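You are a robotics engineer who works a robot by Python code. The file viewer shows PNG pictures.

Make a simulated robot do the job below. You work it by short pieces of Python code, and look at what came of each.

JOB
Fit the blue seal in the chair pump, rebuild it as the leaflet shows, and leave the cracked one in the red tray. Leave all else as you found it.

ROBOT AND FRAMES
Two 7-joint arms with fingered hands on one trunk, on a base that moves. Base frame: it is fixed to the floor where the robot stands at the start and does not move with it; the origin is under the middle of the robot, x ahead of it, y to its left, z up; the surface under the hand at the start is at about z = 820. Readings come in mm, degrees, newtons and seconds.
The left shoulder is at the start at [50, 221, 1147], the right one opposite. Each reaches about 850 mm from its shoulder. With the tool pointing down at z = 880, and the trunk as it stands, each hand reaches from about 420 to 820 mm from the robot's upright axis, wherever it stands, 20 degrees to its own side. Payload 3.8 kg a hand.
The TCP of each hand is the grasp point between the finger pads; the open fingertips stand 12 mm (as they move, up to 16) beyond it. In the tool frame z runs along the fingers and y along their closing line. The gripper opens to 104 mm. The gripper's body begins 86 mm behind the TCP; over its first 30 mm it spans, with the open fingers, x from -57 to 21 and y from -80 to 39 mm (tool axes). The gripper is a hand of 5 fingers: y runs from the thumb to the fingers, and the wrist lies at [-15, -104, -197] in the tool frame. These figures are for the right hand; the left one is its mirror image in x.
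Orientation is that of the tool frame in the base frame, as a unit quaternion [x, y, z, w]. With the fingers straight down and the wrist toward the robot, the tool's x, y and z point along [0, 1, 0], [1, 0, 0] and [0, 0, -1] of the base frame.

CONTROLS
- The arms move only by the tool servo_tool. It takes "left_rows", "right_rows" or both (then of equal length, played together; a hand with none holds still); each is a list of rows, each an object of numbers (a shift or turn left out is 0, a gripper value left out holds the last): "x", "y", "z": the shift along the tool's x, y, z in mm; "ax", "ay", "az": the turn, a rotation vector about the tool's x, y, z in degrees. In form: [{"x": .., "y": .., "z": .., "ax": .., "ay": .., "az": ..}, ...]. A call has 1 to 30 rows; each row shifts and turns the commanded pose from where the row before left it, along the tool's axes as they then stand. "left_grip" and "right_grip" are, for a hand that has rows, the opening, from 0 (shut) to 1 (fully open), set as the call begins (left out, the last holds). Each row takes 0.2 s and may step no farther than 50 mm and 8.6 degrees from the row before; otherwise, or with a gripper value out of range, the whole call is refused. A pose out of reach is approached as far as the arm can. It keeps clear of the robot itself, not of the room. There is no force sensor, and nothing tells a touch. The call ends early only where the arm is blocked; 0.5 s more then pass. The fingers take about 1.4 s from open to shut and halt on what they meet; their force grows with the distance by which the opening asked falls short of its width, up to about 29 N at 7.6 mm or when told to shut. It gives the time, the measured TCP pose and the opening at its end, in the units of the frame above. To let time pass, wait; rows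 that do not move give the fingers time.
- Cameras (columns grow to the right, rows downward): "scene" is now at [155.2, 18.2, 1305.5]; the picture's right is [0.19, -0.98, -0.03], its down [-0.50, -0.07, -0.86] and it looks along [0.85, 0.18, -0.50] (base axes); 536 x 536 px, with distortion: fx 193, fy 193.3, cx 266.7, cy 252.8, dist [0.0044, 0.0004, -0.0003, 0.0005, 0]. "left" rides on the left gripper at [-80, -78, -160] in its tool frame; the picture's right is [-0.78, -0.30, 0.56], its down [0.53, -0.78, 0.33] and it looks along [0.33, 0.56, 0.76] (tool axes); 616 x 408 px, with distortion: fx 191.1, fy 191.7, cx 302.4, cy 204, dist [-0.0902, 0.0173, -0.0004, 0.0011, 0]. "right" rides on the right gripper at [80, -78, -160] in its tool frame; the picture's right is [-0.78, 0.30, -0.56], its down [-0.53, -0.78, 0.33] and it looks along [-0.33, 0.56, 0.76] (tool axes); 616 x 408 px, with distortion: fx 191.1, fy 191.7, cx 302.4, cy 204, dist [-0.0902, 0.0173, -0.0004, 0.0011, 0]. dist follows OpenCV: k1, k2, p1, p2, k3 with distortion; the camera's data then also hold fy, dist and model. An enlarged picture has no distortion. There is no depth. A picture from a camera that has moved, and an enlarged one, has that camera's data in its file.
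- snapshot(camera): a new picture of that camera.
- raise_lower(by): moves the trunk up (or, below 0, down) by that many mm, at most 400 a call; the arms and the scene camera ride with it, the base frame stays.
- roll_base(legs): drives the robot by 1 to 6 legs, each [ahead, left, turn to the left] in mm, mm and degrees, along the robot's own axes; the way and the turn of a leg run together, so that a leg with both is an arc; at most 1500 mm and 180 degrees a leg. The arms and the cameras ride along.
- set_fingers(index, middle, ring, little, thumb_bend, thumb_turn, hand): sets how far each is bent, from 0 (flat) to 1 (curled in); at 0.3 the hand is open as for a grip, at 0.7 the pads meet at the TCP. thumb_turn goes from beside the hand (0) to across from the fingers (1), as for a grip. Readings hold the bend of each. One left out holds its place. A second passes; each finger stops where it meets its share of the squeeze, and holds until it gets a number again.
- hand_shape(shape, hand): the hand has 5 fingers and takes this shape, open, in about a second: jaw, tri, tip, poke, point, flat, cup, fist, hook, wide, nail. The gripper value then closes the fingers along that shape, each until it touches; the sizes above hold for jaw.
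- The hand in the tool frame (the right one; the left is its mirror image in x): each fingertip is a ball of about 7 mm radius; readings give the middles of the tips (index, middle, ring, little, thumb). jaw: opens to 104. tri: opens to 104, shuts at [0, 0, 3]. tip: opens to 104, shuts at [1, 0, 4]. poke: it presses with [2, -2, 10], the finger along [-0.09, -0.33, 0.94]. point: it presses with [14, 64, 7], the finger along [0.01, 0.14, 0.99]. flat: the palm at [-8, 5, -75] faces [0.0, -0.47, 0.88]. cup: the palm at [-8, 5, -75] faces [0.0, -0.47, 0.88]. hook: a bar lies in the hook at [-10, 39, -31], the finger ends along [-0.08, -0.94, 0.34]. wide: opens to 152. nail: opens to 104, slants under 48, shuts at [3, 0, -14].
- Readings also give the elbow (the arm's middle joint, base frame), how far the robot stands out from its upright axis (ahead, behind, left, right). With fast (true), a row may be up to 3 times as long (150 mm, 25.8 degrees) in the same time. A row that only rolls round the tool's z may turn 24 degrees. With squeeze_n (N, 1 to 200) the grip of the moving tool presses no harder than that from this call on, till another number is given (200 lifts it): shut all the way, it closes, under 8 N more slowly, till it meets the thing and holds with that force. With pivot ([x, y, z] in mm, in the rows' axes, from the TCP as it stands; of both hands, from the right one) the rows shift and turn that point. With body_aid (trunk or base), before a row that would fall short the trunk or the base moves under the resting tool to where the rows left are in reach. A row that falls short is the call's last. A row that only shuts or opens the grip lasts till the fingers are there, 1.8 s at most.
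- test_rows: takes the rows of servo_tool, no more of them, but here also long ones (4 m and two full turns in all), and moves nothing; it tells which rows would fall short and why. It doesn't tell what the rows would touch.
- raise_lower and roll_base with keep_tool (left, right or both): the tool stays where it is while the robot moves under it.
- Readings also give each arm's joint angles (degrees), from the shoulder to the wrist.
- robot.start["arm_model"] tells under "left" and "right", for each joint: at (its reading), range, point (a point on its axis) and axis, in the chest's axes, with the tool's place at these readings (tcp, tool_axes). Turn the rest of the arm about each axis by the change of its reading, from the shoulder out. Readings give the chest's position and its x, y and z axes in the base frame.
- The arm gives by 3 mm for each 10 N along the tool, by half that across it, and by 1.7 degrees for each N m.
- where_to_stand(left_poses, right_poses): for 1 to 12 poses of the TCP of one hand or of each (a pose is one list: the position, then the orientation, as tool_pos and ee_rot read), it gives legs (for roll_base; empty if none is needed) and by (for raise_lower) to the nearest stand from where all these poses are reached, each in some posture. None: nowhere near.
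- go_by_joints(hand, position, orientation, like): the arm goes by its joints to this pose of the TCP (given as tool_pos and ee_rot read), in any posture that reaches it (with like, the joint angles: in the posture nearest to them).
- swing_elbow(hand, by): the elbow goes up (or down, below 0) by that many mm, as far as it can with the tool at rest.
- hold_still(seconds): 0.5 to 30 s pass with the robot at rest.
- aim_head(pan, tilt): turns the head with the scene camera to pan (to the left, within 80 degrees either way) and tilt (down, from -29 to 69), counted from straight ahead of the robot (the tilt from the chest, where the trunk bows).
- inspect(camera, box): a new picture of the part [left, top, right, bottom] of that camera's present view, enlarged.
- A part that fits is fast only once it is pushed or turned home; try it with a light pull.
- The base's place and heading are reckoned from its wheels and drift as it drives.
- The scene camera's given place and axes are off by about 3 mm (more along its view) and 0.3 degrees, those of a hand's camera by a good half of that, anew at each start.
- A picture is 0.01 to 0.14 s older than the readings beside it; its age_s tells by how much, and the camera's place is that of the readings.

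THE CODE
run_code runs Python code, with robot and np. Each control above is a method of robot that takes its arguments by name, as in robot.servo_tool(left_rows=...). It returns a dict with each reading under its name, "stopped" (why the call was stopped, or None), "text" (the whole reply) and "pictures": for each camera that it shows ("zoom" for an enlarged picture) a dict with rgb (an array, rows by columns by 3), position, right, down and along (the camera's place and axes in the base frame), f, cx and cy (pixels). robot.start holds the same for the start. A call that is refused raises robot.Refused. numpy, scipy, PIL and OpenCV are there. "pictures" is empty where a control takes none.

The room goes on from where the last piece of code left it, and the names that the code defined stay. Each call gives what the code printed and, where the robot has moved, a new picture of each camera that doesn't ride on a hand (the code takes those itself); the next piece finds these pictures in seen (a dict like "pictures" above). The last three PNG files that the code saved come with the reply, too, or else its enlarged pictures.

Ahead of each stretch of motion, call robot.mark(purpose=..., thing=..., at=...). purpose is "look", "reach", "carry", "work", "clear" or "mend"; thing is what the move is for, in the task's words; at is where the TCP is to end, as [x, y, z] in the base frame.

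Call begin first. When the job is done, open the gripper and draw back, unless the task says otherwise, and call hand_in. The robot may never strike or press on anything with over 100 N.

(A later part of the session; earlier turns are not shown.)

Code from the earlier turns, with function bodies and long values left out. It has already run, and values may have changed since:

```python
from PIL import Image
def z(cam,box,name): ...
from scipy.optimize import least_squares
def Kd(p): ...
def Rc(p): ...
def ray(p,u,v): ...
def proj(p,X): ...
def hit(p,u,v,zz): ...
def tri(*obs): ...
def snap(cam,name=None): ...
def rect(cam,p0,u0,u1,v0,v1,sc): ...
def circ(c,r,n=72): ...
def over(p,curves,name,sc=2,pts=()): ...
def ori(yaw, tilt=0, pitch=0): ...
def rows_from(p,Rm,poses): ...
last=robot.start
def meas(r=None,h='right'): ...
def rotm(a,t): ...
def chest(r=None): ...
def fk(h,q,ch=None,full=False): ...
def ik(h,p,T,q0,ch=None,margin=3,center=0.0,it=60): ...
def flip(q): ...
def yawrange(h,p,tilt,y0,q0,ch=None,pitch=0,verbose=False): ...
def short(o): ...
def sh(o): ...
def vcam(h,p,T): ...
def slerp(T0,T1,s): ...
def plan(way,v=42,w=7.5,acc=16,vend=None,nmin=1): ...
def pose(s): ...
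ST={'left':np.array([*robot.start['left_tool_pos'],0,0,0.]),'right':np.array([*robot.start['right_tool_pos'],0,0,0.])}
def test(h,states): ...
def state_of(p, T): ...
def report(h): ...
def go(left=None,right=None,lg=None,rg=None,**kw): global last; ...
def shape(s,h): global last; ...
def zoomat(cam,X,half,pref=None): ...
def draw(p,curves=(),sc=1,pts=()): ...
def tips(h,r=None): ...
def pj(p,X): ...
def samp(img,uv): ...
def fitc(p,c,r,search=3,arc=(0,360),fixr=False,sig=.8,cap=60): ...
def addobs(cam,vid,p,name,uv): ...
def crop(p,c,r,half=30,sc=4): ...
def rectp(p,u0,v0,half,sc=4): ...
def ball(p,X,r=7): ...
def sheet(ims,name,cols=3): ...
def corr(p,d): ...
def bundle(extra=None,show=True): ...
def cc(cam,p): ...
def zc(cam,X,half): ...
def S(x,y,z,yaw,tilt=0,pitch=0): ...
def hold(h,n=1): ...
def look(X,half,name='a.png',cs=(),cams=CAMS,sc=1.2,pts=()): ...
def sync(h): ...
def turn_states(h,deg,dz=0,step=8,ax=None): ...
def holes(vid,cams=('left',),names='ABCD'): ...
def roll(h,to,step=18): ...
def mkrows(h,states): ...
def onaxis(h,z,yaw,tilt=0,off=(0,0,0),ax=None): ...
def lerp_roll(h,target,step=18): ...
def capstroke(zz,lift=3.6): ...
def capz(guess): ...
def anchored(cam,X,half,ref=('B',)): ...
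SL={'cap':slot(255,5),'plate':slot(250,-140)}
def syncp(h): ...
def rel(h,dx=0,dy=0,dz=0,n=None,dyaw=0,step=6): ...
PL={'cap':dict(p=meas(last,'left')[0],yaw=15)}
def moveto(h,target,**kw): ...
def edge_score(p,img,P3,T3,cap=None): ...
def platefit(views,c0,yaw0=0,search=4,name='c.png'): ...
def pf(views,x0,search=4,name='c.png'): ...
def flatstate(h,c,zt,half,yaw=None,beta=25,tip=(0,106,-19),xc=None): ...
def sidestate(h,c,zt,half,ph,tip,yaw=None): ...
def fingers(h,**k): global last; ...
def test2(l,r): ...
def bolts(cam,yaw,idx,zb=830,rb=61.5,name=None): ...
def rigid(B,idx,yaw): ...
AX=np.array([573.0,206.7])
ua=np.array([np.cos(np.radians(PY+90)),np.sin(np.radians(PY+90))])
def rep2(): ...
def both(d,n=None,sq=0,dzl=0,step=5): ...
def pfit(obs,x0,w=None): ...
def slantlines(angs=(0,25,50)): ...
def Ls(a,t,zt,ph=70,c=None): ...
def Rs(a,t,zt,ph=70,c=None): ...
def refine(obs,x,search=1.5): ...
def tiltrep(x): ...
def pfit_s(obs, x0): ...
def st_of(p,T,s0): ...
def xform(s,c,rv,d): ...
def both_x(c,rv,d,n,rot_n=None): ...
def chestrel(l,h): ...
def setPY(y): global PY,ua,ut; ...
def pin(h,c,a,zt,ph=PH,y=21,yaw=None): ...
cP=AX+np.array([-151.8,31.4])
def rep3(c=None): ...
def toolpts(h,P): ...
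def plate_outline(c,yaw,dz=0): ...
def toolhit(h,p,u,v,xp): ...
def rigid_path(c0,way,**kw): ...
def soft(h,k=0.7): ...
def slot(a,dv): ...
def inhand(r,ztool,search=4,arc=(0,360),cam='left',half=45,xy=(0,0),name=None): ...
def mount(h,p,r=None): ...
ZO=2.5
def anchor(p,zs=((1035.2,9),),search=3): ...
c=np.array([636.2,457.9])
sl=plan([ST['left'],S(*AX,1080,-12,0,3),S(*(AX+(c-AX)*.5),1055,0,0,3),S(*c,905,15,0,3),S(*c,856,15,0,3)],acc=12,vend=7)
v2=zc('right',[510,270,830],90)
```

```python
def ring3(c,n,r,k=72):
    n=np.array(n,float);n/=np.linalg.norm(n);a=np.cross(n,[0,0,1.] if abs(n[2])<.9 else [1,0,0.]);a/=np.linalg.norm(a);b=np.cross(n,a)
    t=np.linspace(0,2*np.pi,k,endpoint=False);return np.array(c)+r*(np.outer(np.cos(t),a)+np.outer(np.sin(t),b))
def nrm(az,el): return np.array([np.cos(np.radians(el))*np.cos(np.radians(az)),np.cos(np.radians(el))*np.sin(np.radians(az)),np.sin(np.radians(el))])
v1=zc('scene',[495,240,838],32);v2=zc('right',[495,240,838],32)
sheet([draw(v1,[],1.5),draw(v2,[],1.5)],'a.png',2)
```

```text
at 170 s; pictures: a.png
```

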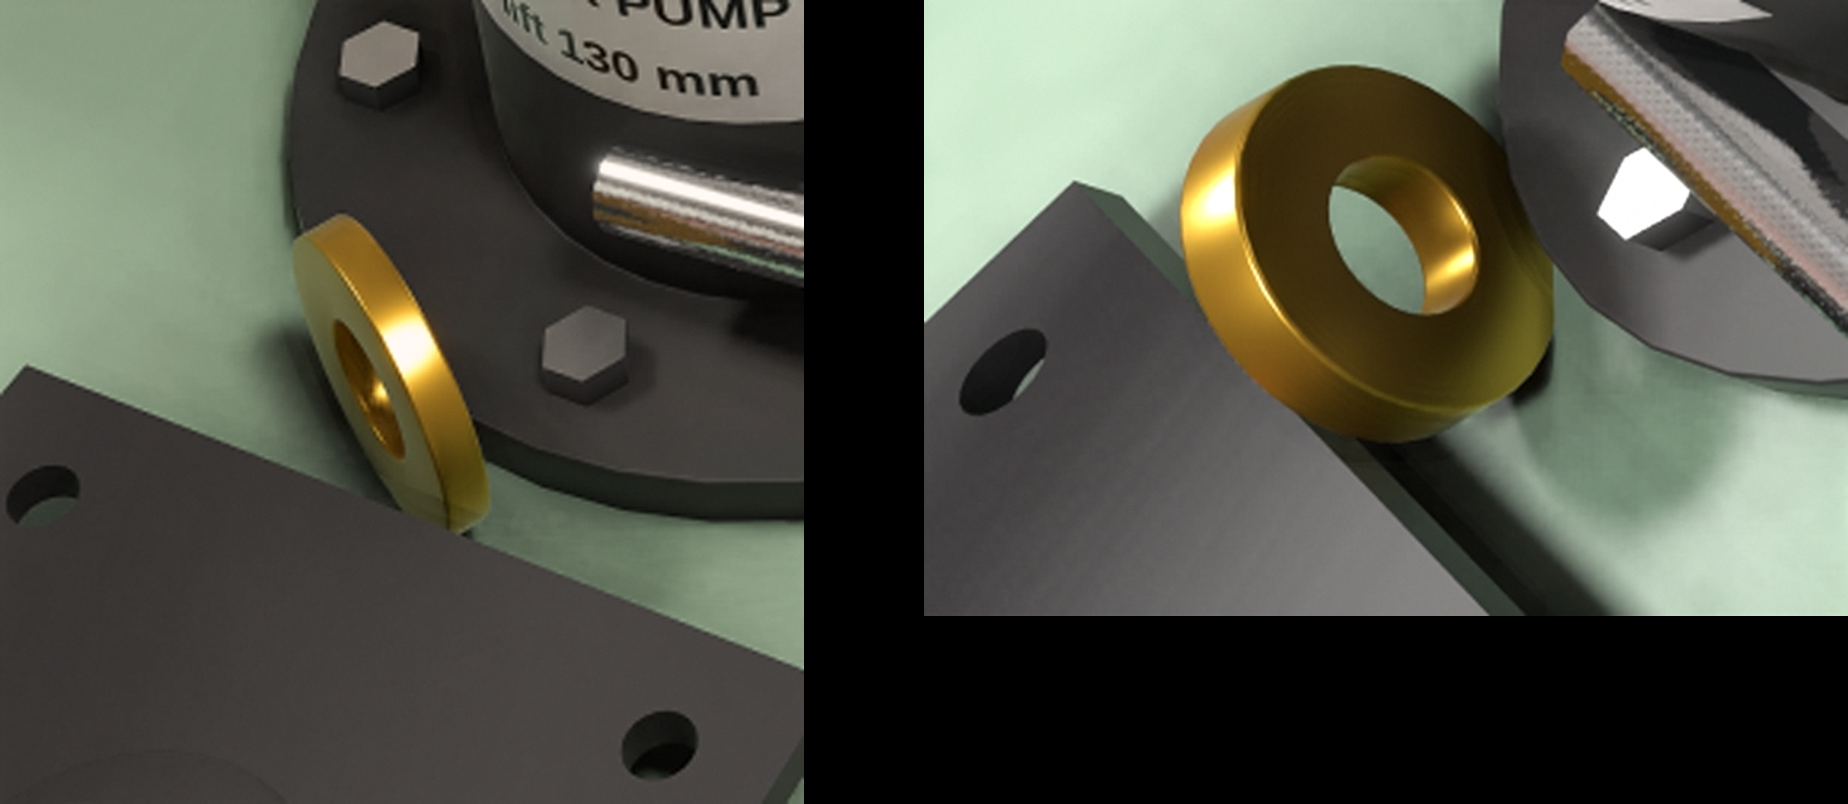

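```python
P1=np.array([(295,240),(330,258),(385,340),(425,430),(446,500),(446,530)])/1.5   # scene: near-left face, outer edge
P1b=np.array([(345,215),(400,280),(450,375),(487,470),(486,515)])/1.5           # scene: far face outer edge
P1h=np.array([(338,320),(403,455),(345,385),(380,375)])/1.5
P2=(np.array([(1340,66),(1440,97),(1510,160),(1552,270),(1535,365),(1440,411),(1350,385),(1270,290),(1238,190),(1262,100)])-[924,0])/1.5
P2h=(np.array([(1380,156),(1450,195),(1478,260),(1432,315),(1360,280),(1329,210)])-[924,0])/1.5
def cdist(p,uv,c,n,r):
    q=pj(p,ring3(c,n,r,720));return np.min(np.linalg.norm(q[None]-uv[:,None],axis=2),axis=1)*np.linalg.norm(c-p['position'])/p['f']
def f(x):
    n=nrm(x[3],x[4]);c=x[:3]
    return np.r_[cdist(v1,P1,c-n*2.5,n,21),cdist(v1,P1b,c+n*2.5,n,21),cdist(v2,P2,c+n*2.5,n,21),cdist(v2,P2h,c+n*2.5,n,9.7)]
o=least_squares(f,[497,245,839,-35,0],diff_step=1e-4,x_scale=[1,1,1,2,2]);print(o.x,o.fun.round(1))
WX=o.x;n=nrm(*WX[3:]);cs=[ring3(WX[:3]+n*2.5,n,21),ring3(WX[:3]-n*2.5,n,21),ring3(WX[:3]+n*2.5,n,9.7)]
sheet([draw(v1,cs,1.5),draw(v2,cs,1.5)],'a.png',2)
V2=look([*cP,837],90,'b.png',cams=['scene'],sc=1.0)
x,res=pf([(V2['scene'],'ABCD')],PL['plate']['c'],5);tiltrep(x)
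```

```text
[497.5 239.7 838.3 -40.2  -0.4] [0.1 0.4 0.1 0.2 0.1 0.4 0.1 0.1 0.1 0.7 0.4 0.1 0.2 0.2 0.4 0.3 0.1 0.8 0.4 0.1 0.4 0.1 0.1 0.4 0.1 0.4 0.1]
centre [420.3 241.1 837.5] left up -0.0 near up 0.1 yaw -12.1
at 170 s; pictures: a.png, b.png, c.png
```

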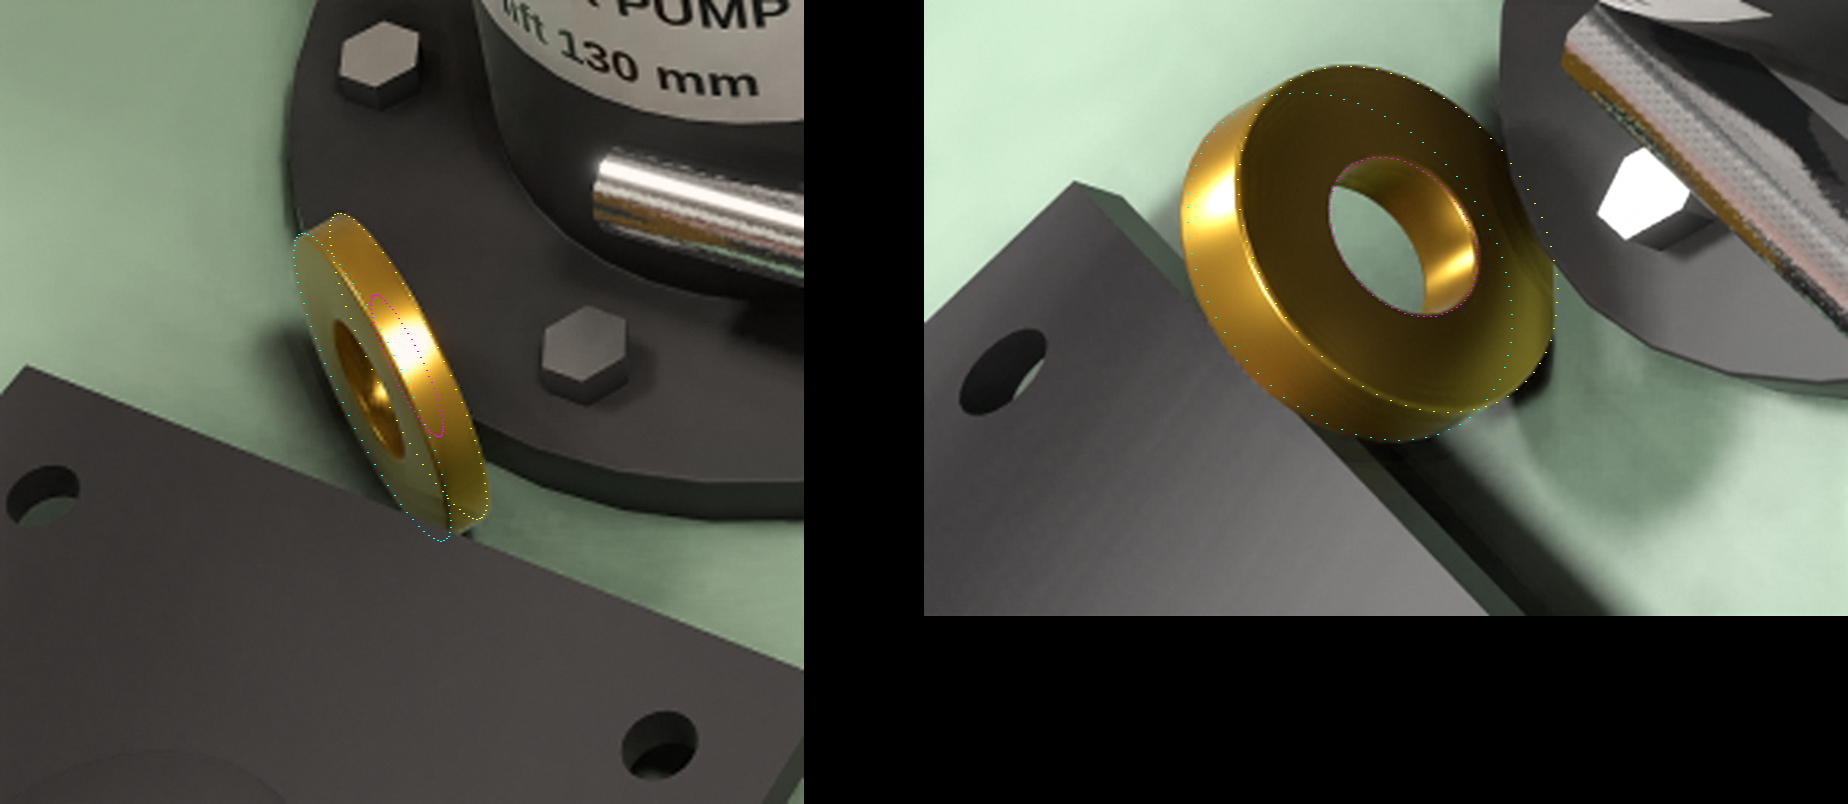

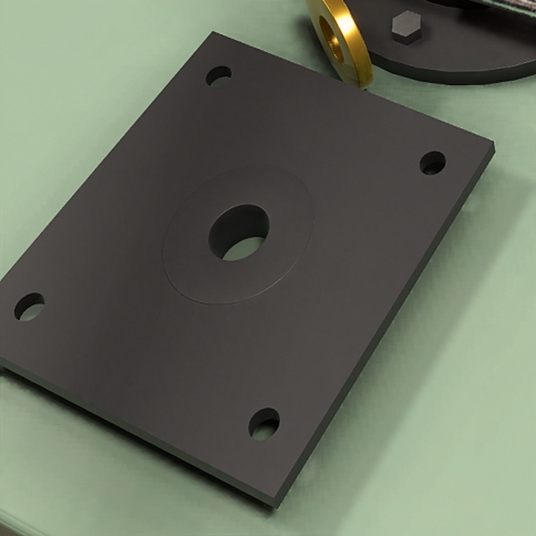

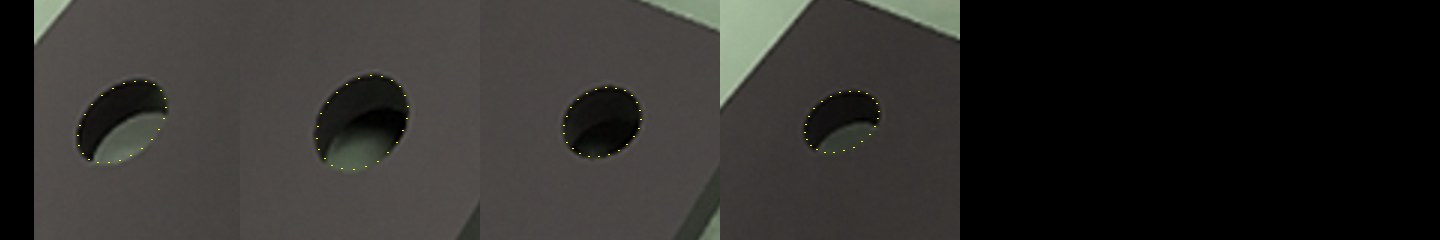

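```python
robot.mark(purpose='reach',thing='chrome sleeve',at=[*AX,992])
sl=plan([ST['left'],S(*c,915,15,0,2),S(*(AX+(c-AX)*.5),1065,0),S(*AX,1090,-12),S(*AX,1030,-12)],acc=14,vend=14)
sl+=plan([sl[-1],S(*AX,992.3,-12)],v=14,acc=14,vend=6)
print(test('left',sl+[S(*AX,1100,-12),S(*AX,1180,-12),S(*SL['sleeve'],1150,5),S(*SL['sleeve'],917,5)]))
go(left=sl,lg=0.62)
go(left=hold('left'),lg=0,squeeze_n=20)
print(last['left_fingertips'])
V=look([*AX,990],45,sc=1.0,cs=[circ([*AX,992],20),circ([*AX,976],33),circ([*AX,999.5],14)])
robot.mark(purpose='carry',thing='chrome sleeve',at=[*SL['sleeve'],917])
go(left=rel('left',dz=24,n=4))
print(last['left_fingertips'])
V2=look([*AX,960],85,'b.png',sc=1.0,cs=[circ([*AX,1016],20),circ([*AX,917],33)])
```

```text
every row is in reach
left t 174.8 pos [573.5 206.2 992.8] err [ 0.5 -0.5  0.5] rot err [0.1 0.1 0.4] w 64.2 q [ 120.   58. -109.  105.   78.  -57.   41.] stopped None
left t 176.5 pos [572.1 205.8 991.8] err [-0.9 -0.9 -0.5] rot err [0.1 0.1 0.4] w 32.8 q [ 120.   58. -109.  105.   78.  -57.   41.] stopped None
[[-9.0, 21.6, 4.5], [9.5, 22.6, 4.1], [24.6, -7.2, -57.6], [35.9, -7.1, -62.7], [0.2, -25.4, 2.7]]
left t 177.8 pos [ 574.   207.7 1016.6] err [1.  1.  0.3] rot err [0.1 0.1 0.4] w 30.0 q [ 121.   58. -107.  104.   80.  -60.   39.] stopped None
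[[-9.0, 21.6, 4.5], [8.7, 22.6, 4.5], [25.7, -4.8, -65.2], [36.9, -6.4, -69.8], [0.2, -25.4, 2.7]]
at 178 s; pictures: scene, a.png, b.png
```

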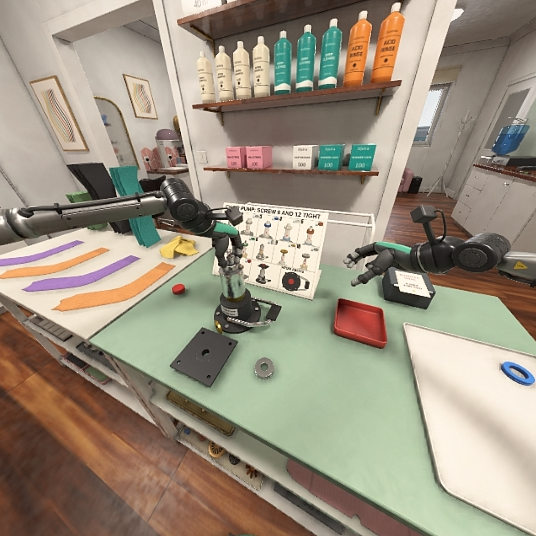

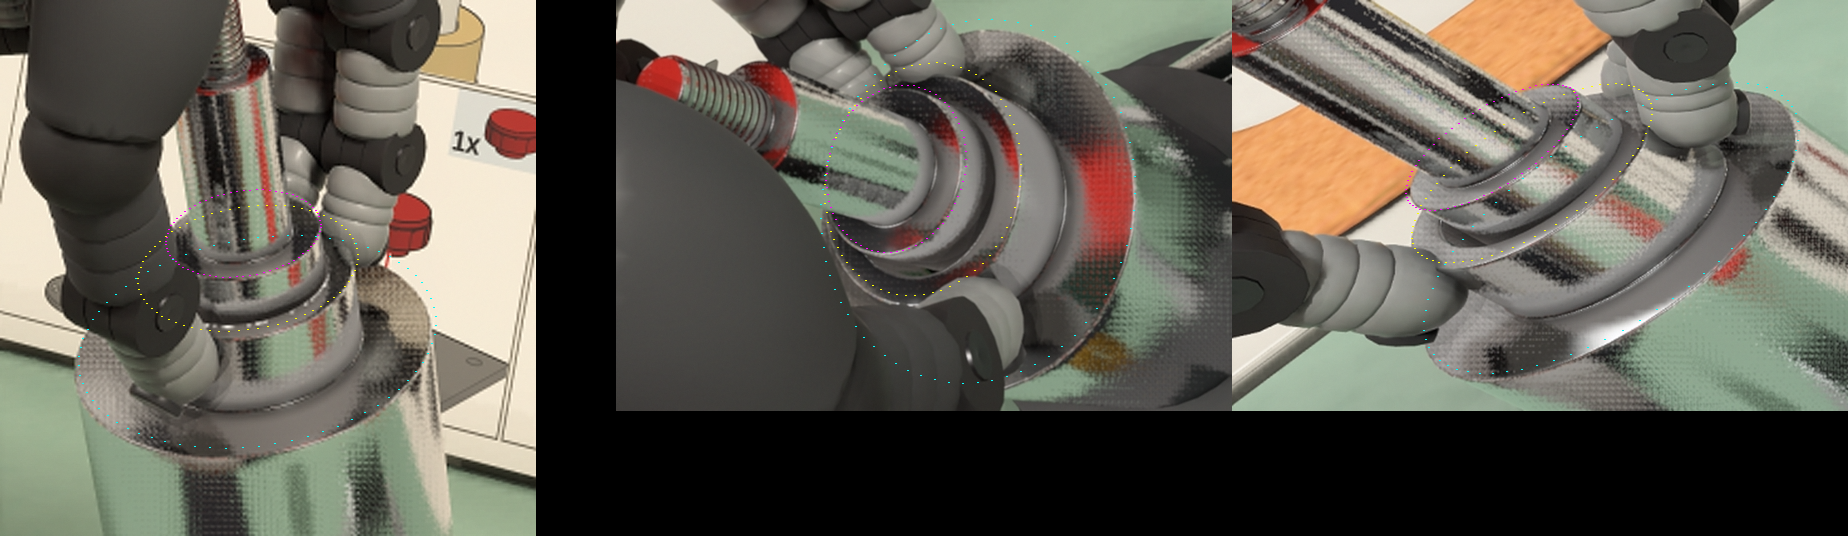

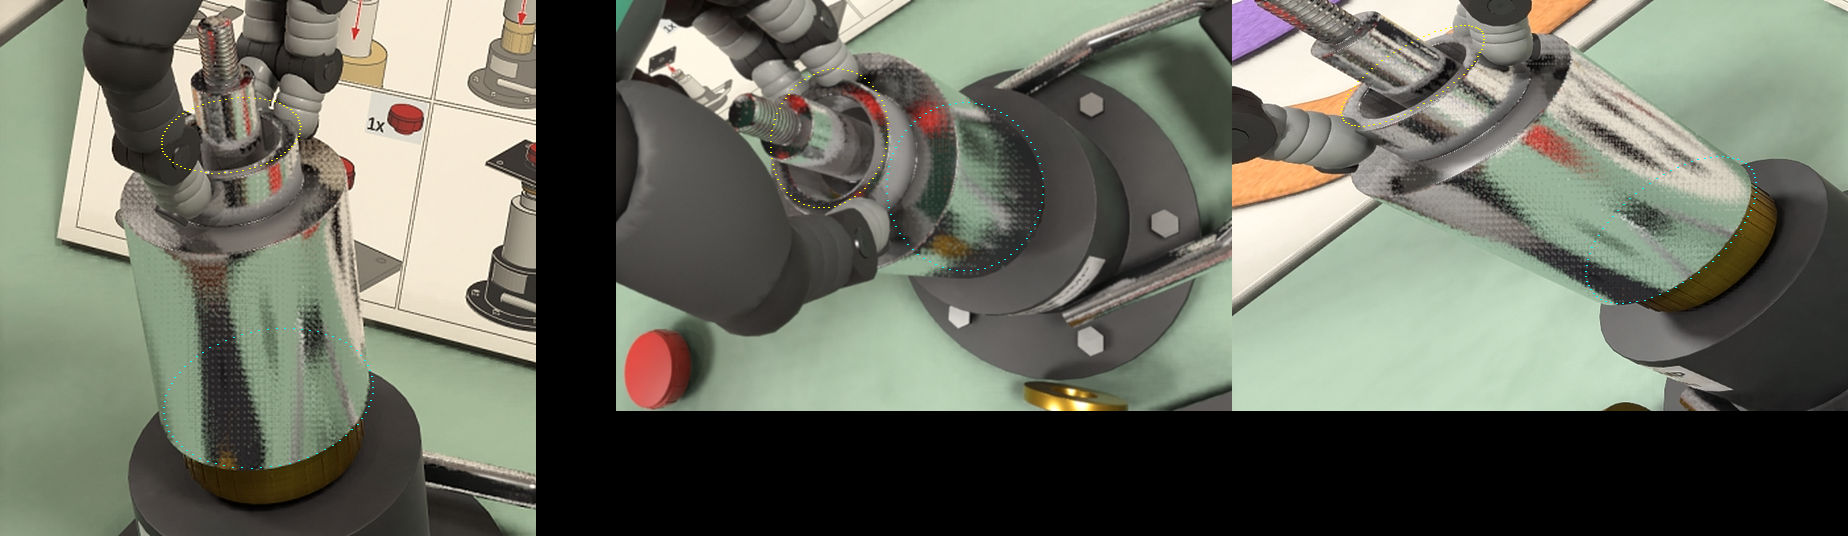

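```python
def vline(s,z1,v=30,a0=10,a1=None):
    """rows exactly on the vertical"""
    t=np.array(s,float).copy();t[2]=z1
    return plan([s,t],v=v,acc=a0,vend=a1 or a0)
c=SL['sleeve']
sl=vline(ST['left'],1166,v=28,a0=10,a1=22)
sl+=plan([sl[-1],S(*(AX+(c-AX)*.12),1176,-10),S(*(AX+(c-AX)*.55),1160,-3),S(*c,1010,5),S(*c,921,5)],v=34,acc=16,vend=7)
print(len(sl),test('left',sl))
go(left=sl)
print(last['left_fingertips'])
V=look([*c,865],75,sc=1.0,cs=[circ([*c,817.7],33),circ([*c,920.7],20)],cams=['scene','left'])
V2=look([*AX,950],70,'b.png',sc=1.4,cams=['scene','right'],cs=[circ([*AX,999.5],14),circ([*AX,972],21),circ([*AX,963],27),circ([*AX,895],28.5)])
```

```text
23 every row is in reach
left t 182.8 pos [661.9 377.6 919.9] err [-2.5  0.9 -1.1] rot err [ 0.1 -0.1  0.3] w 29.9 q [ 108.   56. -110.   74.   81.  -46.   30.] stopped None
[[-8.2, 20.6, 4.1], [8.7, 22.6, 4.5], [25.7, -4.8, -65.2], [36.9, -6.4, -69.8], [0.2, -25.4, 2.7]]
at 183 s; pictures: scene, a.png, b.png
```

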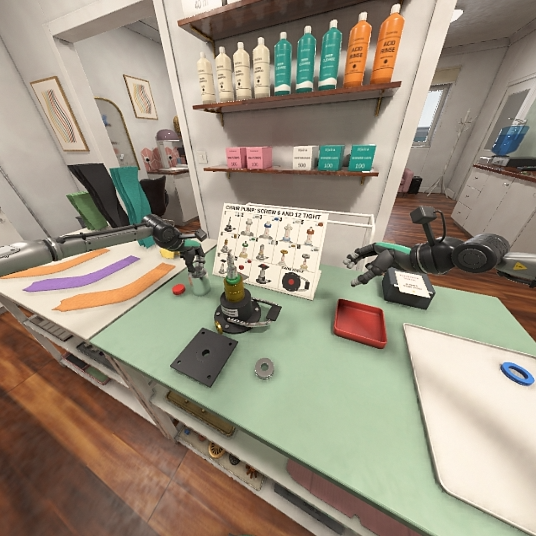

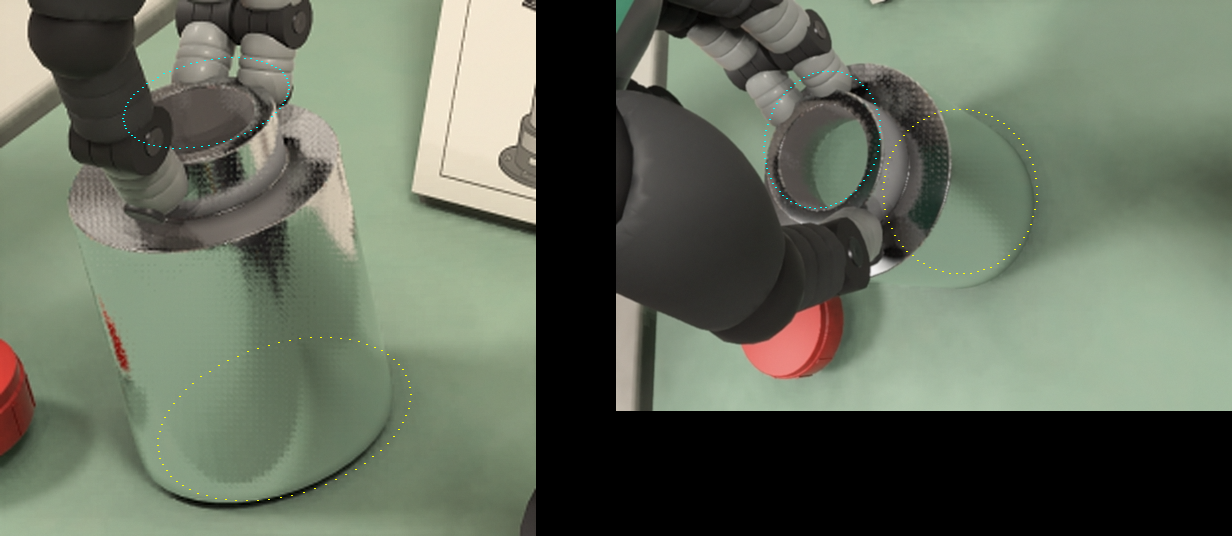

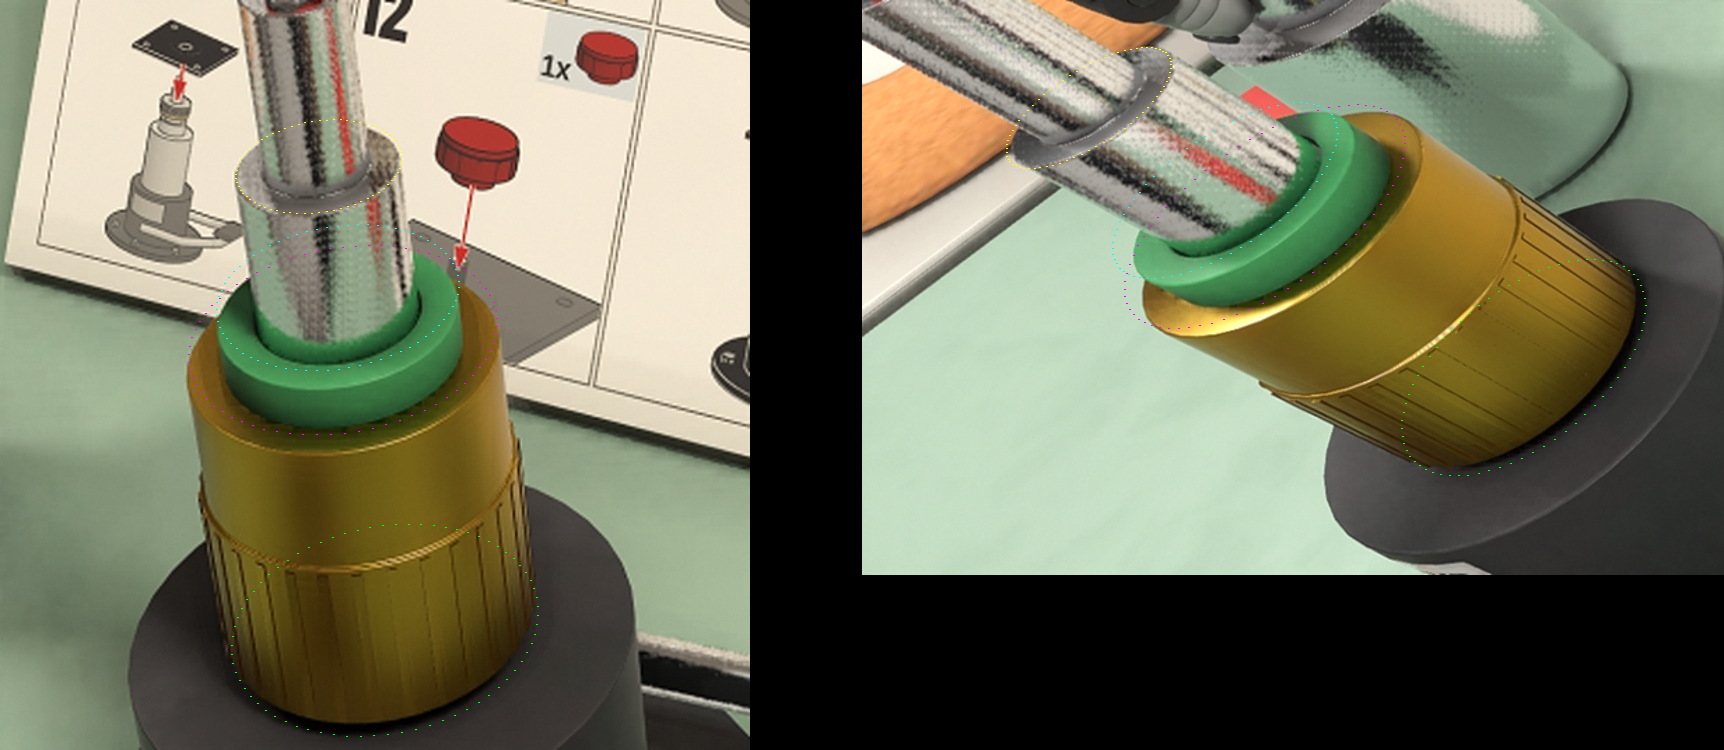

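```python
for k in V2:
    q=anchor(V2[k],((999.5,14),))[0]
    for z_ in (967,968.5): print(k,z_,fitc(q,[*AX,z_],20.3,search=3,arc=(100,300) if k=='scene' else (170,360)))
    for z_ in (958,959.5): print(k,z_,fitc(q,[*AX,z_],27,search=3,arc=(110,290) if k=='scene' else (170,360)))
go(left=rel('left',dz=-4.5,n=2))
PL['sleeve']=dict(s=ST['left'].copy())
robot.mark(purpose='clear',thing='chrome sleeve',at=[*c,980])
go(left=hold('left'),lg=0.62)
robot.mark(purpose='reach',thing='green wiper ring',at=[*AX,974])
sl=vline(ST['left'],945,v=20,a0=10,a1=20)
sl+=plan([sl[-1],S(*c,975,5,-4),S(*(AX+ua*90),1035,8,-27)],acc=18,vend=12)
print(test('left',sl))
go(left=sl)
shape('tip','left')
V=look([*c,900],60,sc=1.0,cams=['scene'])
print(fitc(V['scene'],[*c,916.7],20,search=6),fitc(V['scene'],[*c,900.7],33,search=6))
```

```text
scene 967 (array([575.1, 207.6, 967. ]), np.float64(21.072062642731744), np.float64(6.641070107754902))
scene 968.5 (array([573.2, 206.7, 968.5]), np.float64(20.97826425517773), np.float64(6.6408247182187745))
scene 958 (array([575.9, 208. , 958. ]), np.float64(27.60366648049047), np.float64(6.251535125519534))
scene 959.5 (array([574.1, 207.2, 959.5]), np.float64(27.484126468408437), np.float64(6.251653608231522))
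right 967 (array([573.4, 209.5, 967. ]), np.float64(21.047332230713202), np.float64(6.3553802576715))
right 968.5 (array([573. , 206.8, 968.5]), np.float64(20.898005912917093), np.float64(6.35535285223261))
right 958 (array([573.6, 209.4, 958. ]), np.float64(27.393043904729264), np.float64(8.362677038486327))
right 959.5 (array([573.2, 206.8, 959.5]), np.float64(27.204016133340073), np.float64(8.362604332437138))
left t 183.4 pos [662.1 374.1 917.2] err [-2.3 -2.6  0.7] rot err [0.  0.  0.3] w 29.9 q [ 108.   55. -110.   74.   81.  -46.   30.] stopped None
left t 185.1 pos [661.2 377.2 917.8] err [-3.2  0.5  1.3] rot err [ 0.1 -0.1  0.3] w 64.1 q [ 108.   55. -110.   74.   81.  -46.   30.] stopped None
every row is in reach
left t 187.6 pos [ 588.5  295.  1035.6] err [-2.8  0.2  0.6] rot err [ 0.2 -0.1  0.3] w 64.2 q [ 116.   72. -103.   98.   94.  -49.   43.] stopped None
tip [[-0.6, 56.6, 3.4], [9.1, -3.7, -41.3], [24.9, -6.8, -55.6], [36.8, -8.2, -62.0], [0.3, -58.9, 1.5]] [0.31, 0.9, 0.95, 0.96, 0.3, 0.97] 101.9
(array([658.3, 376.2, 916.7]), np.float64(19.690556151664957), np.float64(5.60831476667975)) (array([657.5, 376. , 900.7]), np.float64(32.79628840567963), np.float64(4.640252657960606))
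at 189 s; pictures: scene, a.png
```

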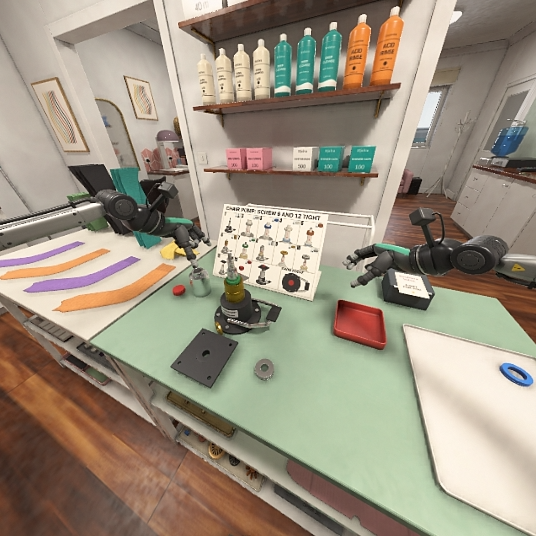

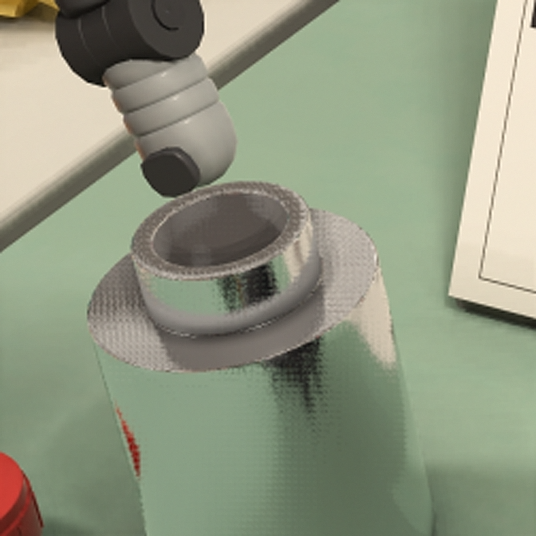

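```python
PL['sleeve']['c']=np.array([659.3,376.8])
TILT=-33
def tp(c,zc_,yaw=5,tilt=TILT,pitch=0,off=(0,0,3.3)):
    """state with the pinch middle over c at calibrated height zc_"""
    return S(*(np.array([c[0],c[1],zc_+ZO])-ori(yaw,tilt,pitch)@np.array(off,float)),yaw,tilt,pitch)
sl=plan([ST['left'],tp(AX+ua*22,988),tp(AX,967.3)],acc=12,vend=6)
print(test('left',sl))
go(left=sl,lg=0.58)
print(last['left_fingertips'])
V=look([*AX,968],48,sc=1.0,cs=[circ([*AX,968.5],21),circ([*AX,959.8],27.3)])
V2=look([*AX,1010],75,'b.png',sc=1.0)
```

```text
every row is in reach
left t 190.5 pos [572.9 208.3 973.3] err [ 0.1 -0.2  0.7] rot err [-0.2  0.2  0.2] w 61.4 q [ 108.   70. -104.  106.   86.  -36.   56.] stopped None
[[0.2, 36.5, 3.3], [9.3, -4.3, -46.2], [25.3, -6.8, -55.2], [36.8, -8.2, -62.0], [-0.2, -38.2, 2.4]]
at 191 s; pictures: scene, a.png, b.png
```

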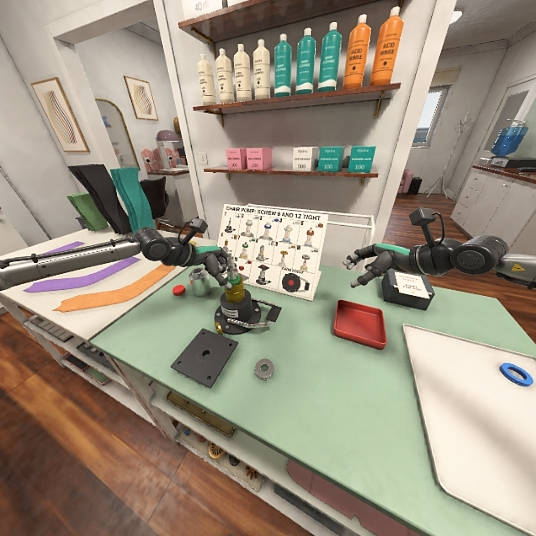

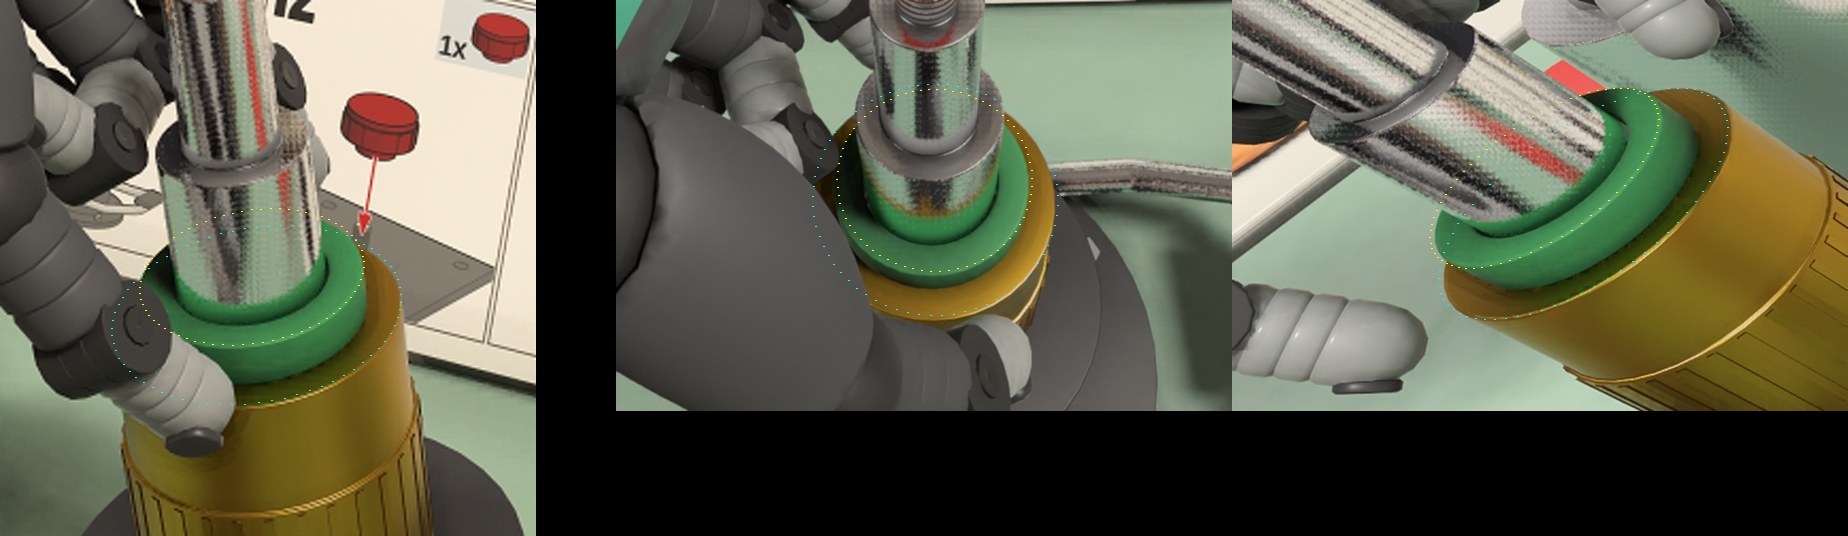

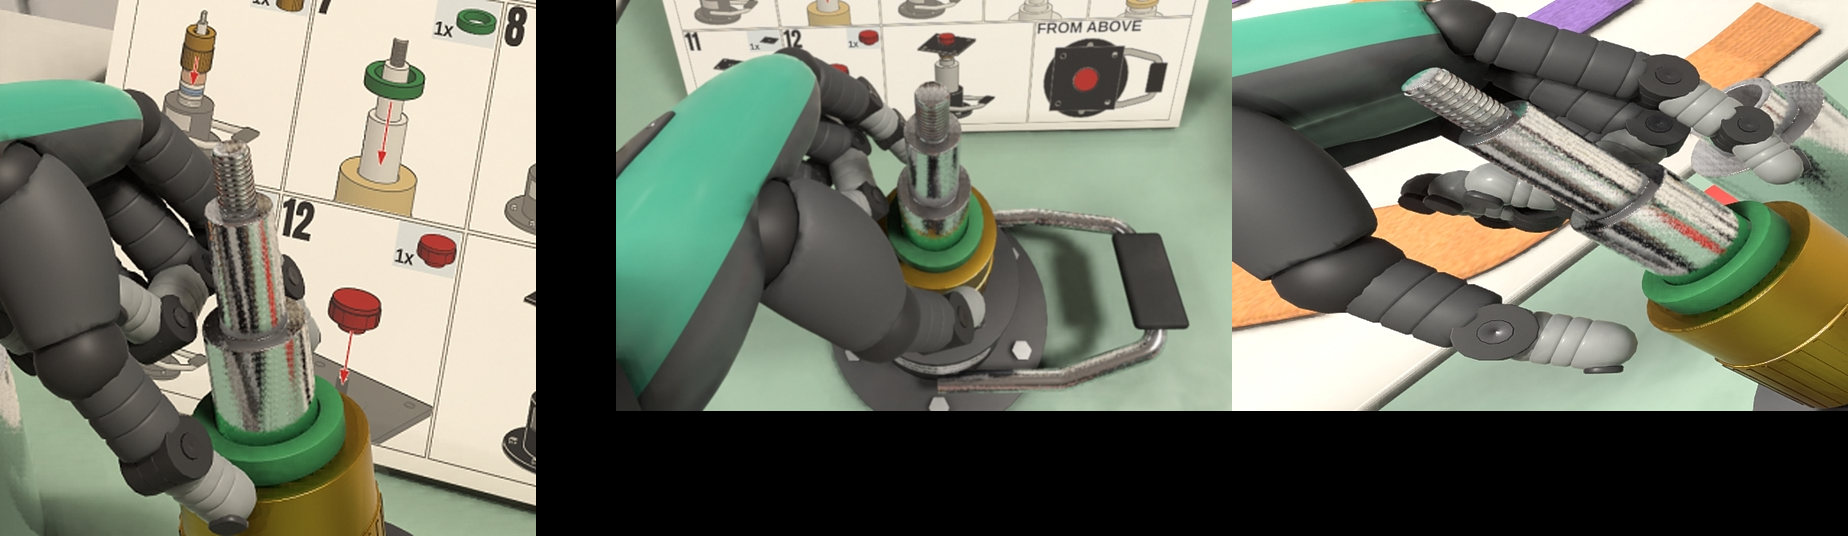

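```python
A_={k:anchor(V[k],((968.5,21),))[0] for k in V}
print('thumb',tri((A_['scene'],199,400),(A_['left'],380,352),(A_['right'],160,338)))
print(tips('left')[[0,4]])
v=anchor(zc('right',[*AX,968],60),((968.5,21),))[0]
X0=np.r_[AX,967.3];y_=ori(5)[:,1]
sheet([draw(q,[ball(q,X0+y_*36.5),ball(q,X0-y_*38.2)],1.5) for q in (A_['scene'],v)],'a.png',2)
```

```text
thumb (array([536.1, 202.8, 969.4]), array([0.3, 0.9, 0.8]))
[[609.4 210.  970.3]
 [535.  203.4 971.5]]
at 191 s; pictures: a.png
```

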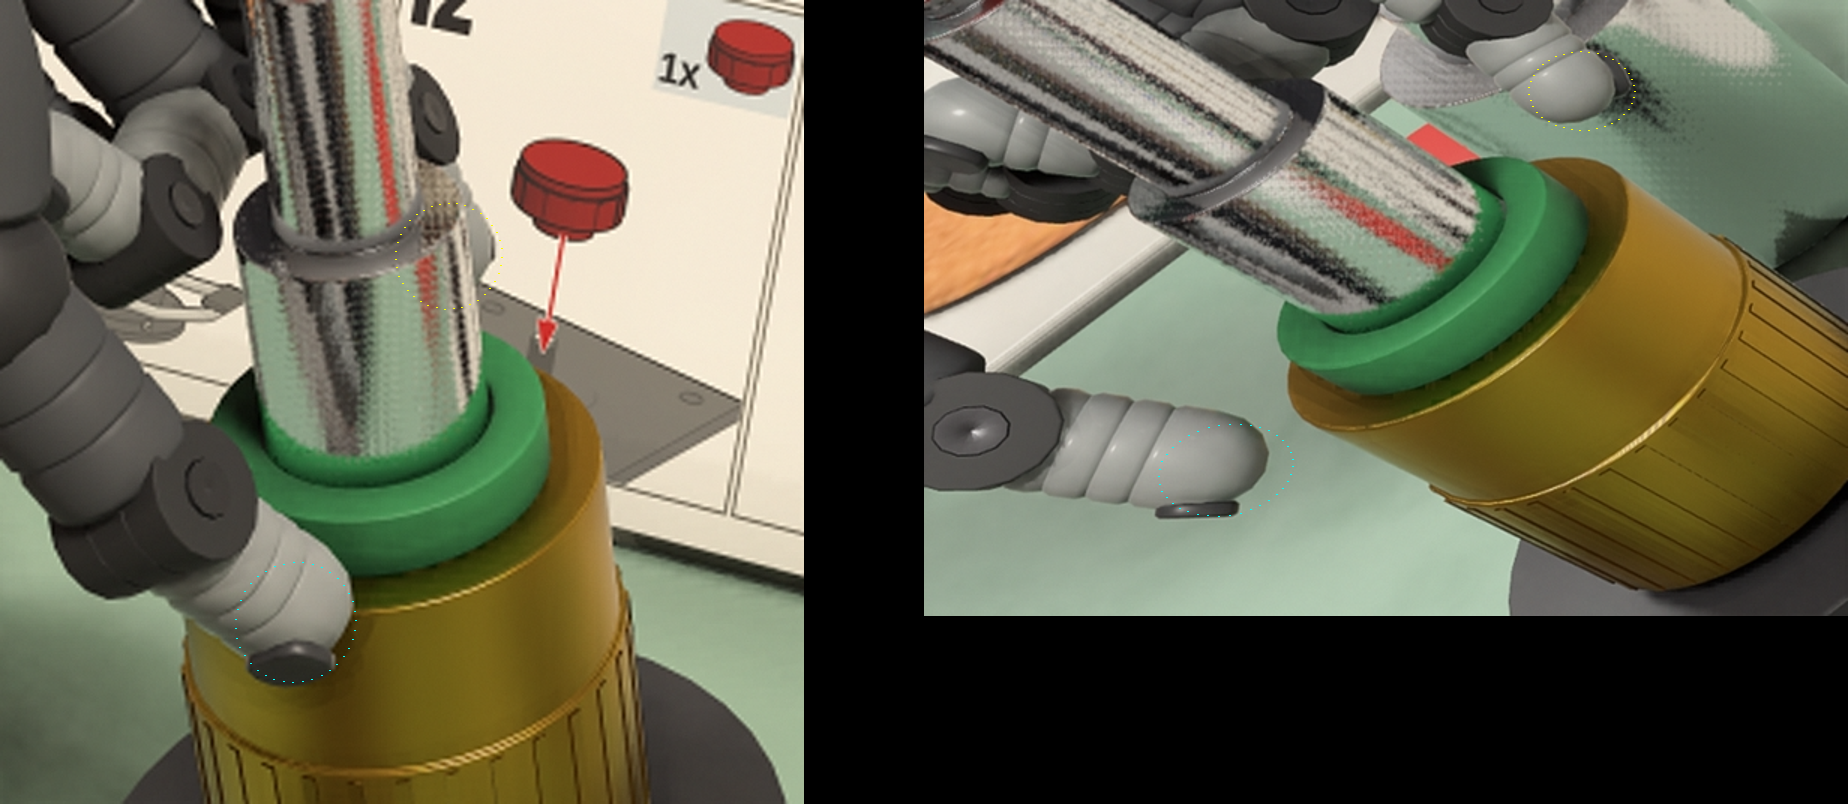

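```python
go(left=rel('left',dz=-2.8,n=1))
go(left=hold('left'),lg=0,squeeze_n=8)
print(last['left_fingertips'])
V=look([*AX,968],42,sc=1.0)
robot.mark(purpose='carry',thing='green wiper ring',at=[*SL['green'],830])
go(left=rel('left',dz=15,n=3))
print(last['left_fingertips'])
V2=look([*AX,980],42,'b.png',sc=1.0,cs=[circ([*AX,983.5],21)])
```

```text
left t 191.1 pos [571.1 208.3 970.7] err [-1.7 -0.2  0.9] rot err [-0.2  0.2  0.2] w 61.4 q [ 107.   70. -104.  106.   85.  -36.   56.] stopped None
left t 193.0 pos [573.  209.6 970.4] err [0.2 1.1 0.6] rot err [-0.2  0.   0.2] w 36.8 q [ 107.   70. -104.  106.   85.  -36.   56.] stopped None
[[-0.5, 27.1, 4.4], [8.2, -2.7, -51.4], [24.6, -6.3, -59.7], [35.8, -8.3, -66.0], [0.3, -24.6, 3.3]]
left t 194.1 pos [572.5 207.1 984.9] err [-0.3 -1.4  0.1] rot err [-0.2  0.1  0. ] w 38.2 q [ 111.   70. -107.  106.   87.  -37.   55.] stopped None
[[-0.3, 26.3, 3.5], [8.8, -3.1, -55.6], [25.2, -6.4, -62.8], [37.2, -8.0, -68.6], [-0.1, -26.8, 3.2]]
at 194 s; pictures: scene, a.png, b.png
```

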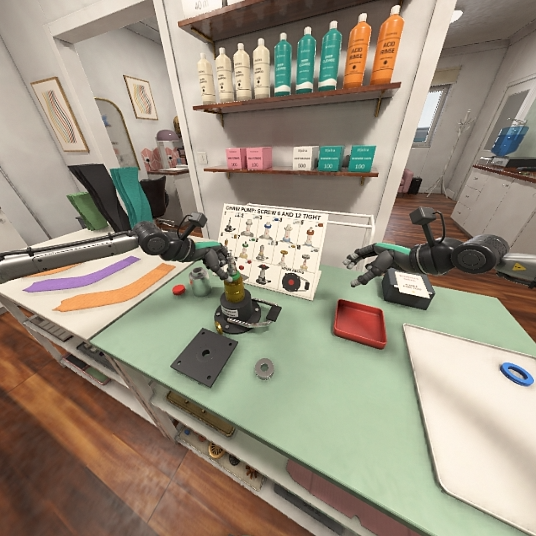

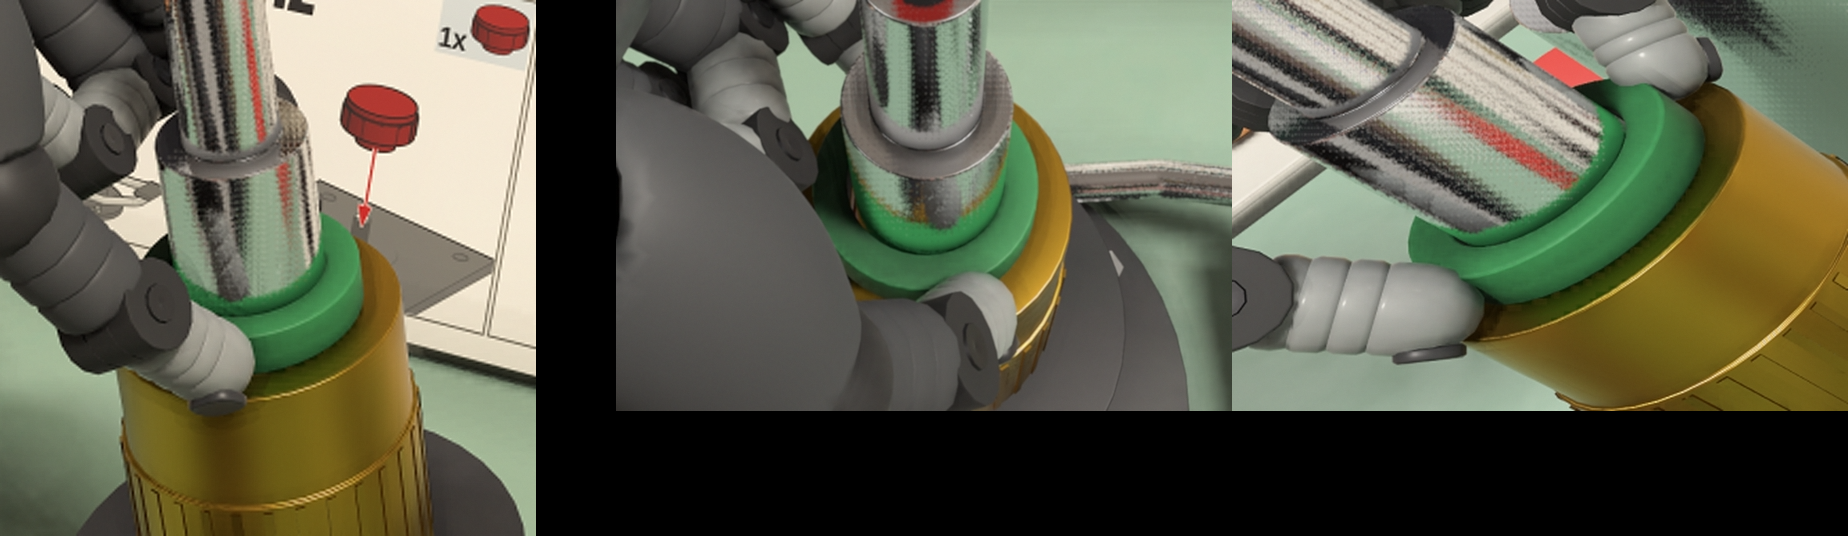

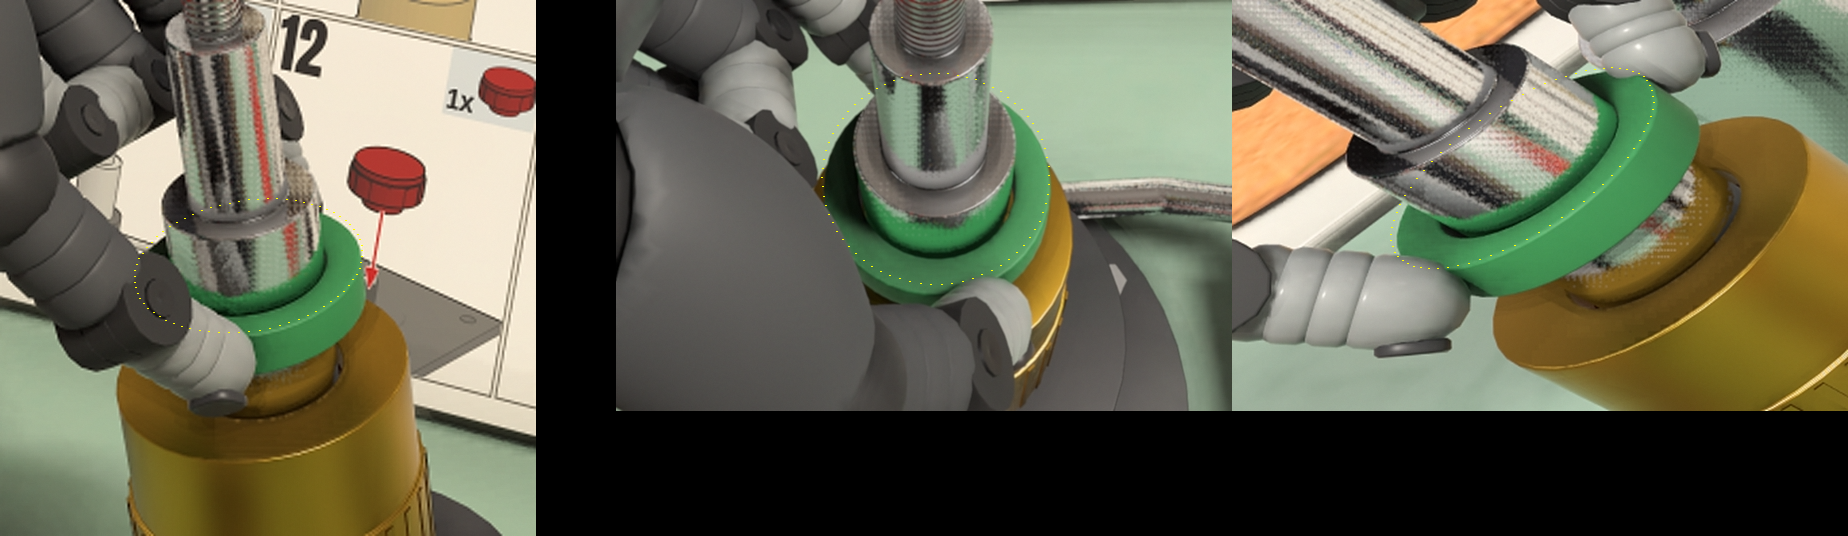

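```python
def carry_out(h,ztop,c,zend,yaw=None,v=34,hover=55):
    s0=ST[h].copy();off=s0[:2]-AX
    sl=vline(s0,ztop,v=22,a0=9,a1=18)
    e=s0.copy();e[:2]=c+off;e[2]=zend
    if yaw is not None: e[3]=yaw
    m1=sl[-1]+(e-sl[-1])*.15;m1[2]=ztop+12
    m2=sl[-1]+(e-sl[-1])*.6;m2[2]=ztop-15
    m3=e.copy();m3[2]=zend+hover
    return sl+plan([sl[-1],m1,m2,m3,e],v=v,acc=15,vend=6)
c=SL['green']
sl=carry_out('left',1070,c,828.2)
print(len(sl),test('left',sl))
go(left=sl)
print(last['left_fingertips'])
V=look([*c,824],42,sc=1.0,cs=[circ([*c,826.4],21)])
```

```text
21 every row is in reach
left t 198.8 pos [432.1 374.8 831. ] err [-1.7 -0.4  2.8] rot err [-0.1 -0.1  0.1] w 37.9 q [ 108.  101. -125.  109.  117.  -25.   -2.] stopped None
[[-0.3, 26.3, 3.5], [8.5, -2.9, -54.9], [24.1, -4.7, -62.2], [36.1, -6.4, -68.7], [-1.0, -26.0, 3.4]]
at 199 s; pictures: scene, a.png
```

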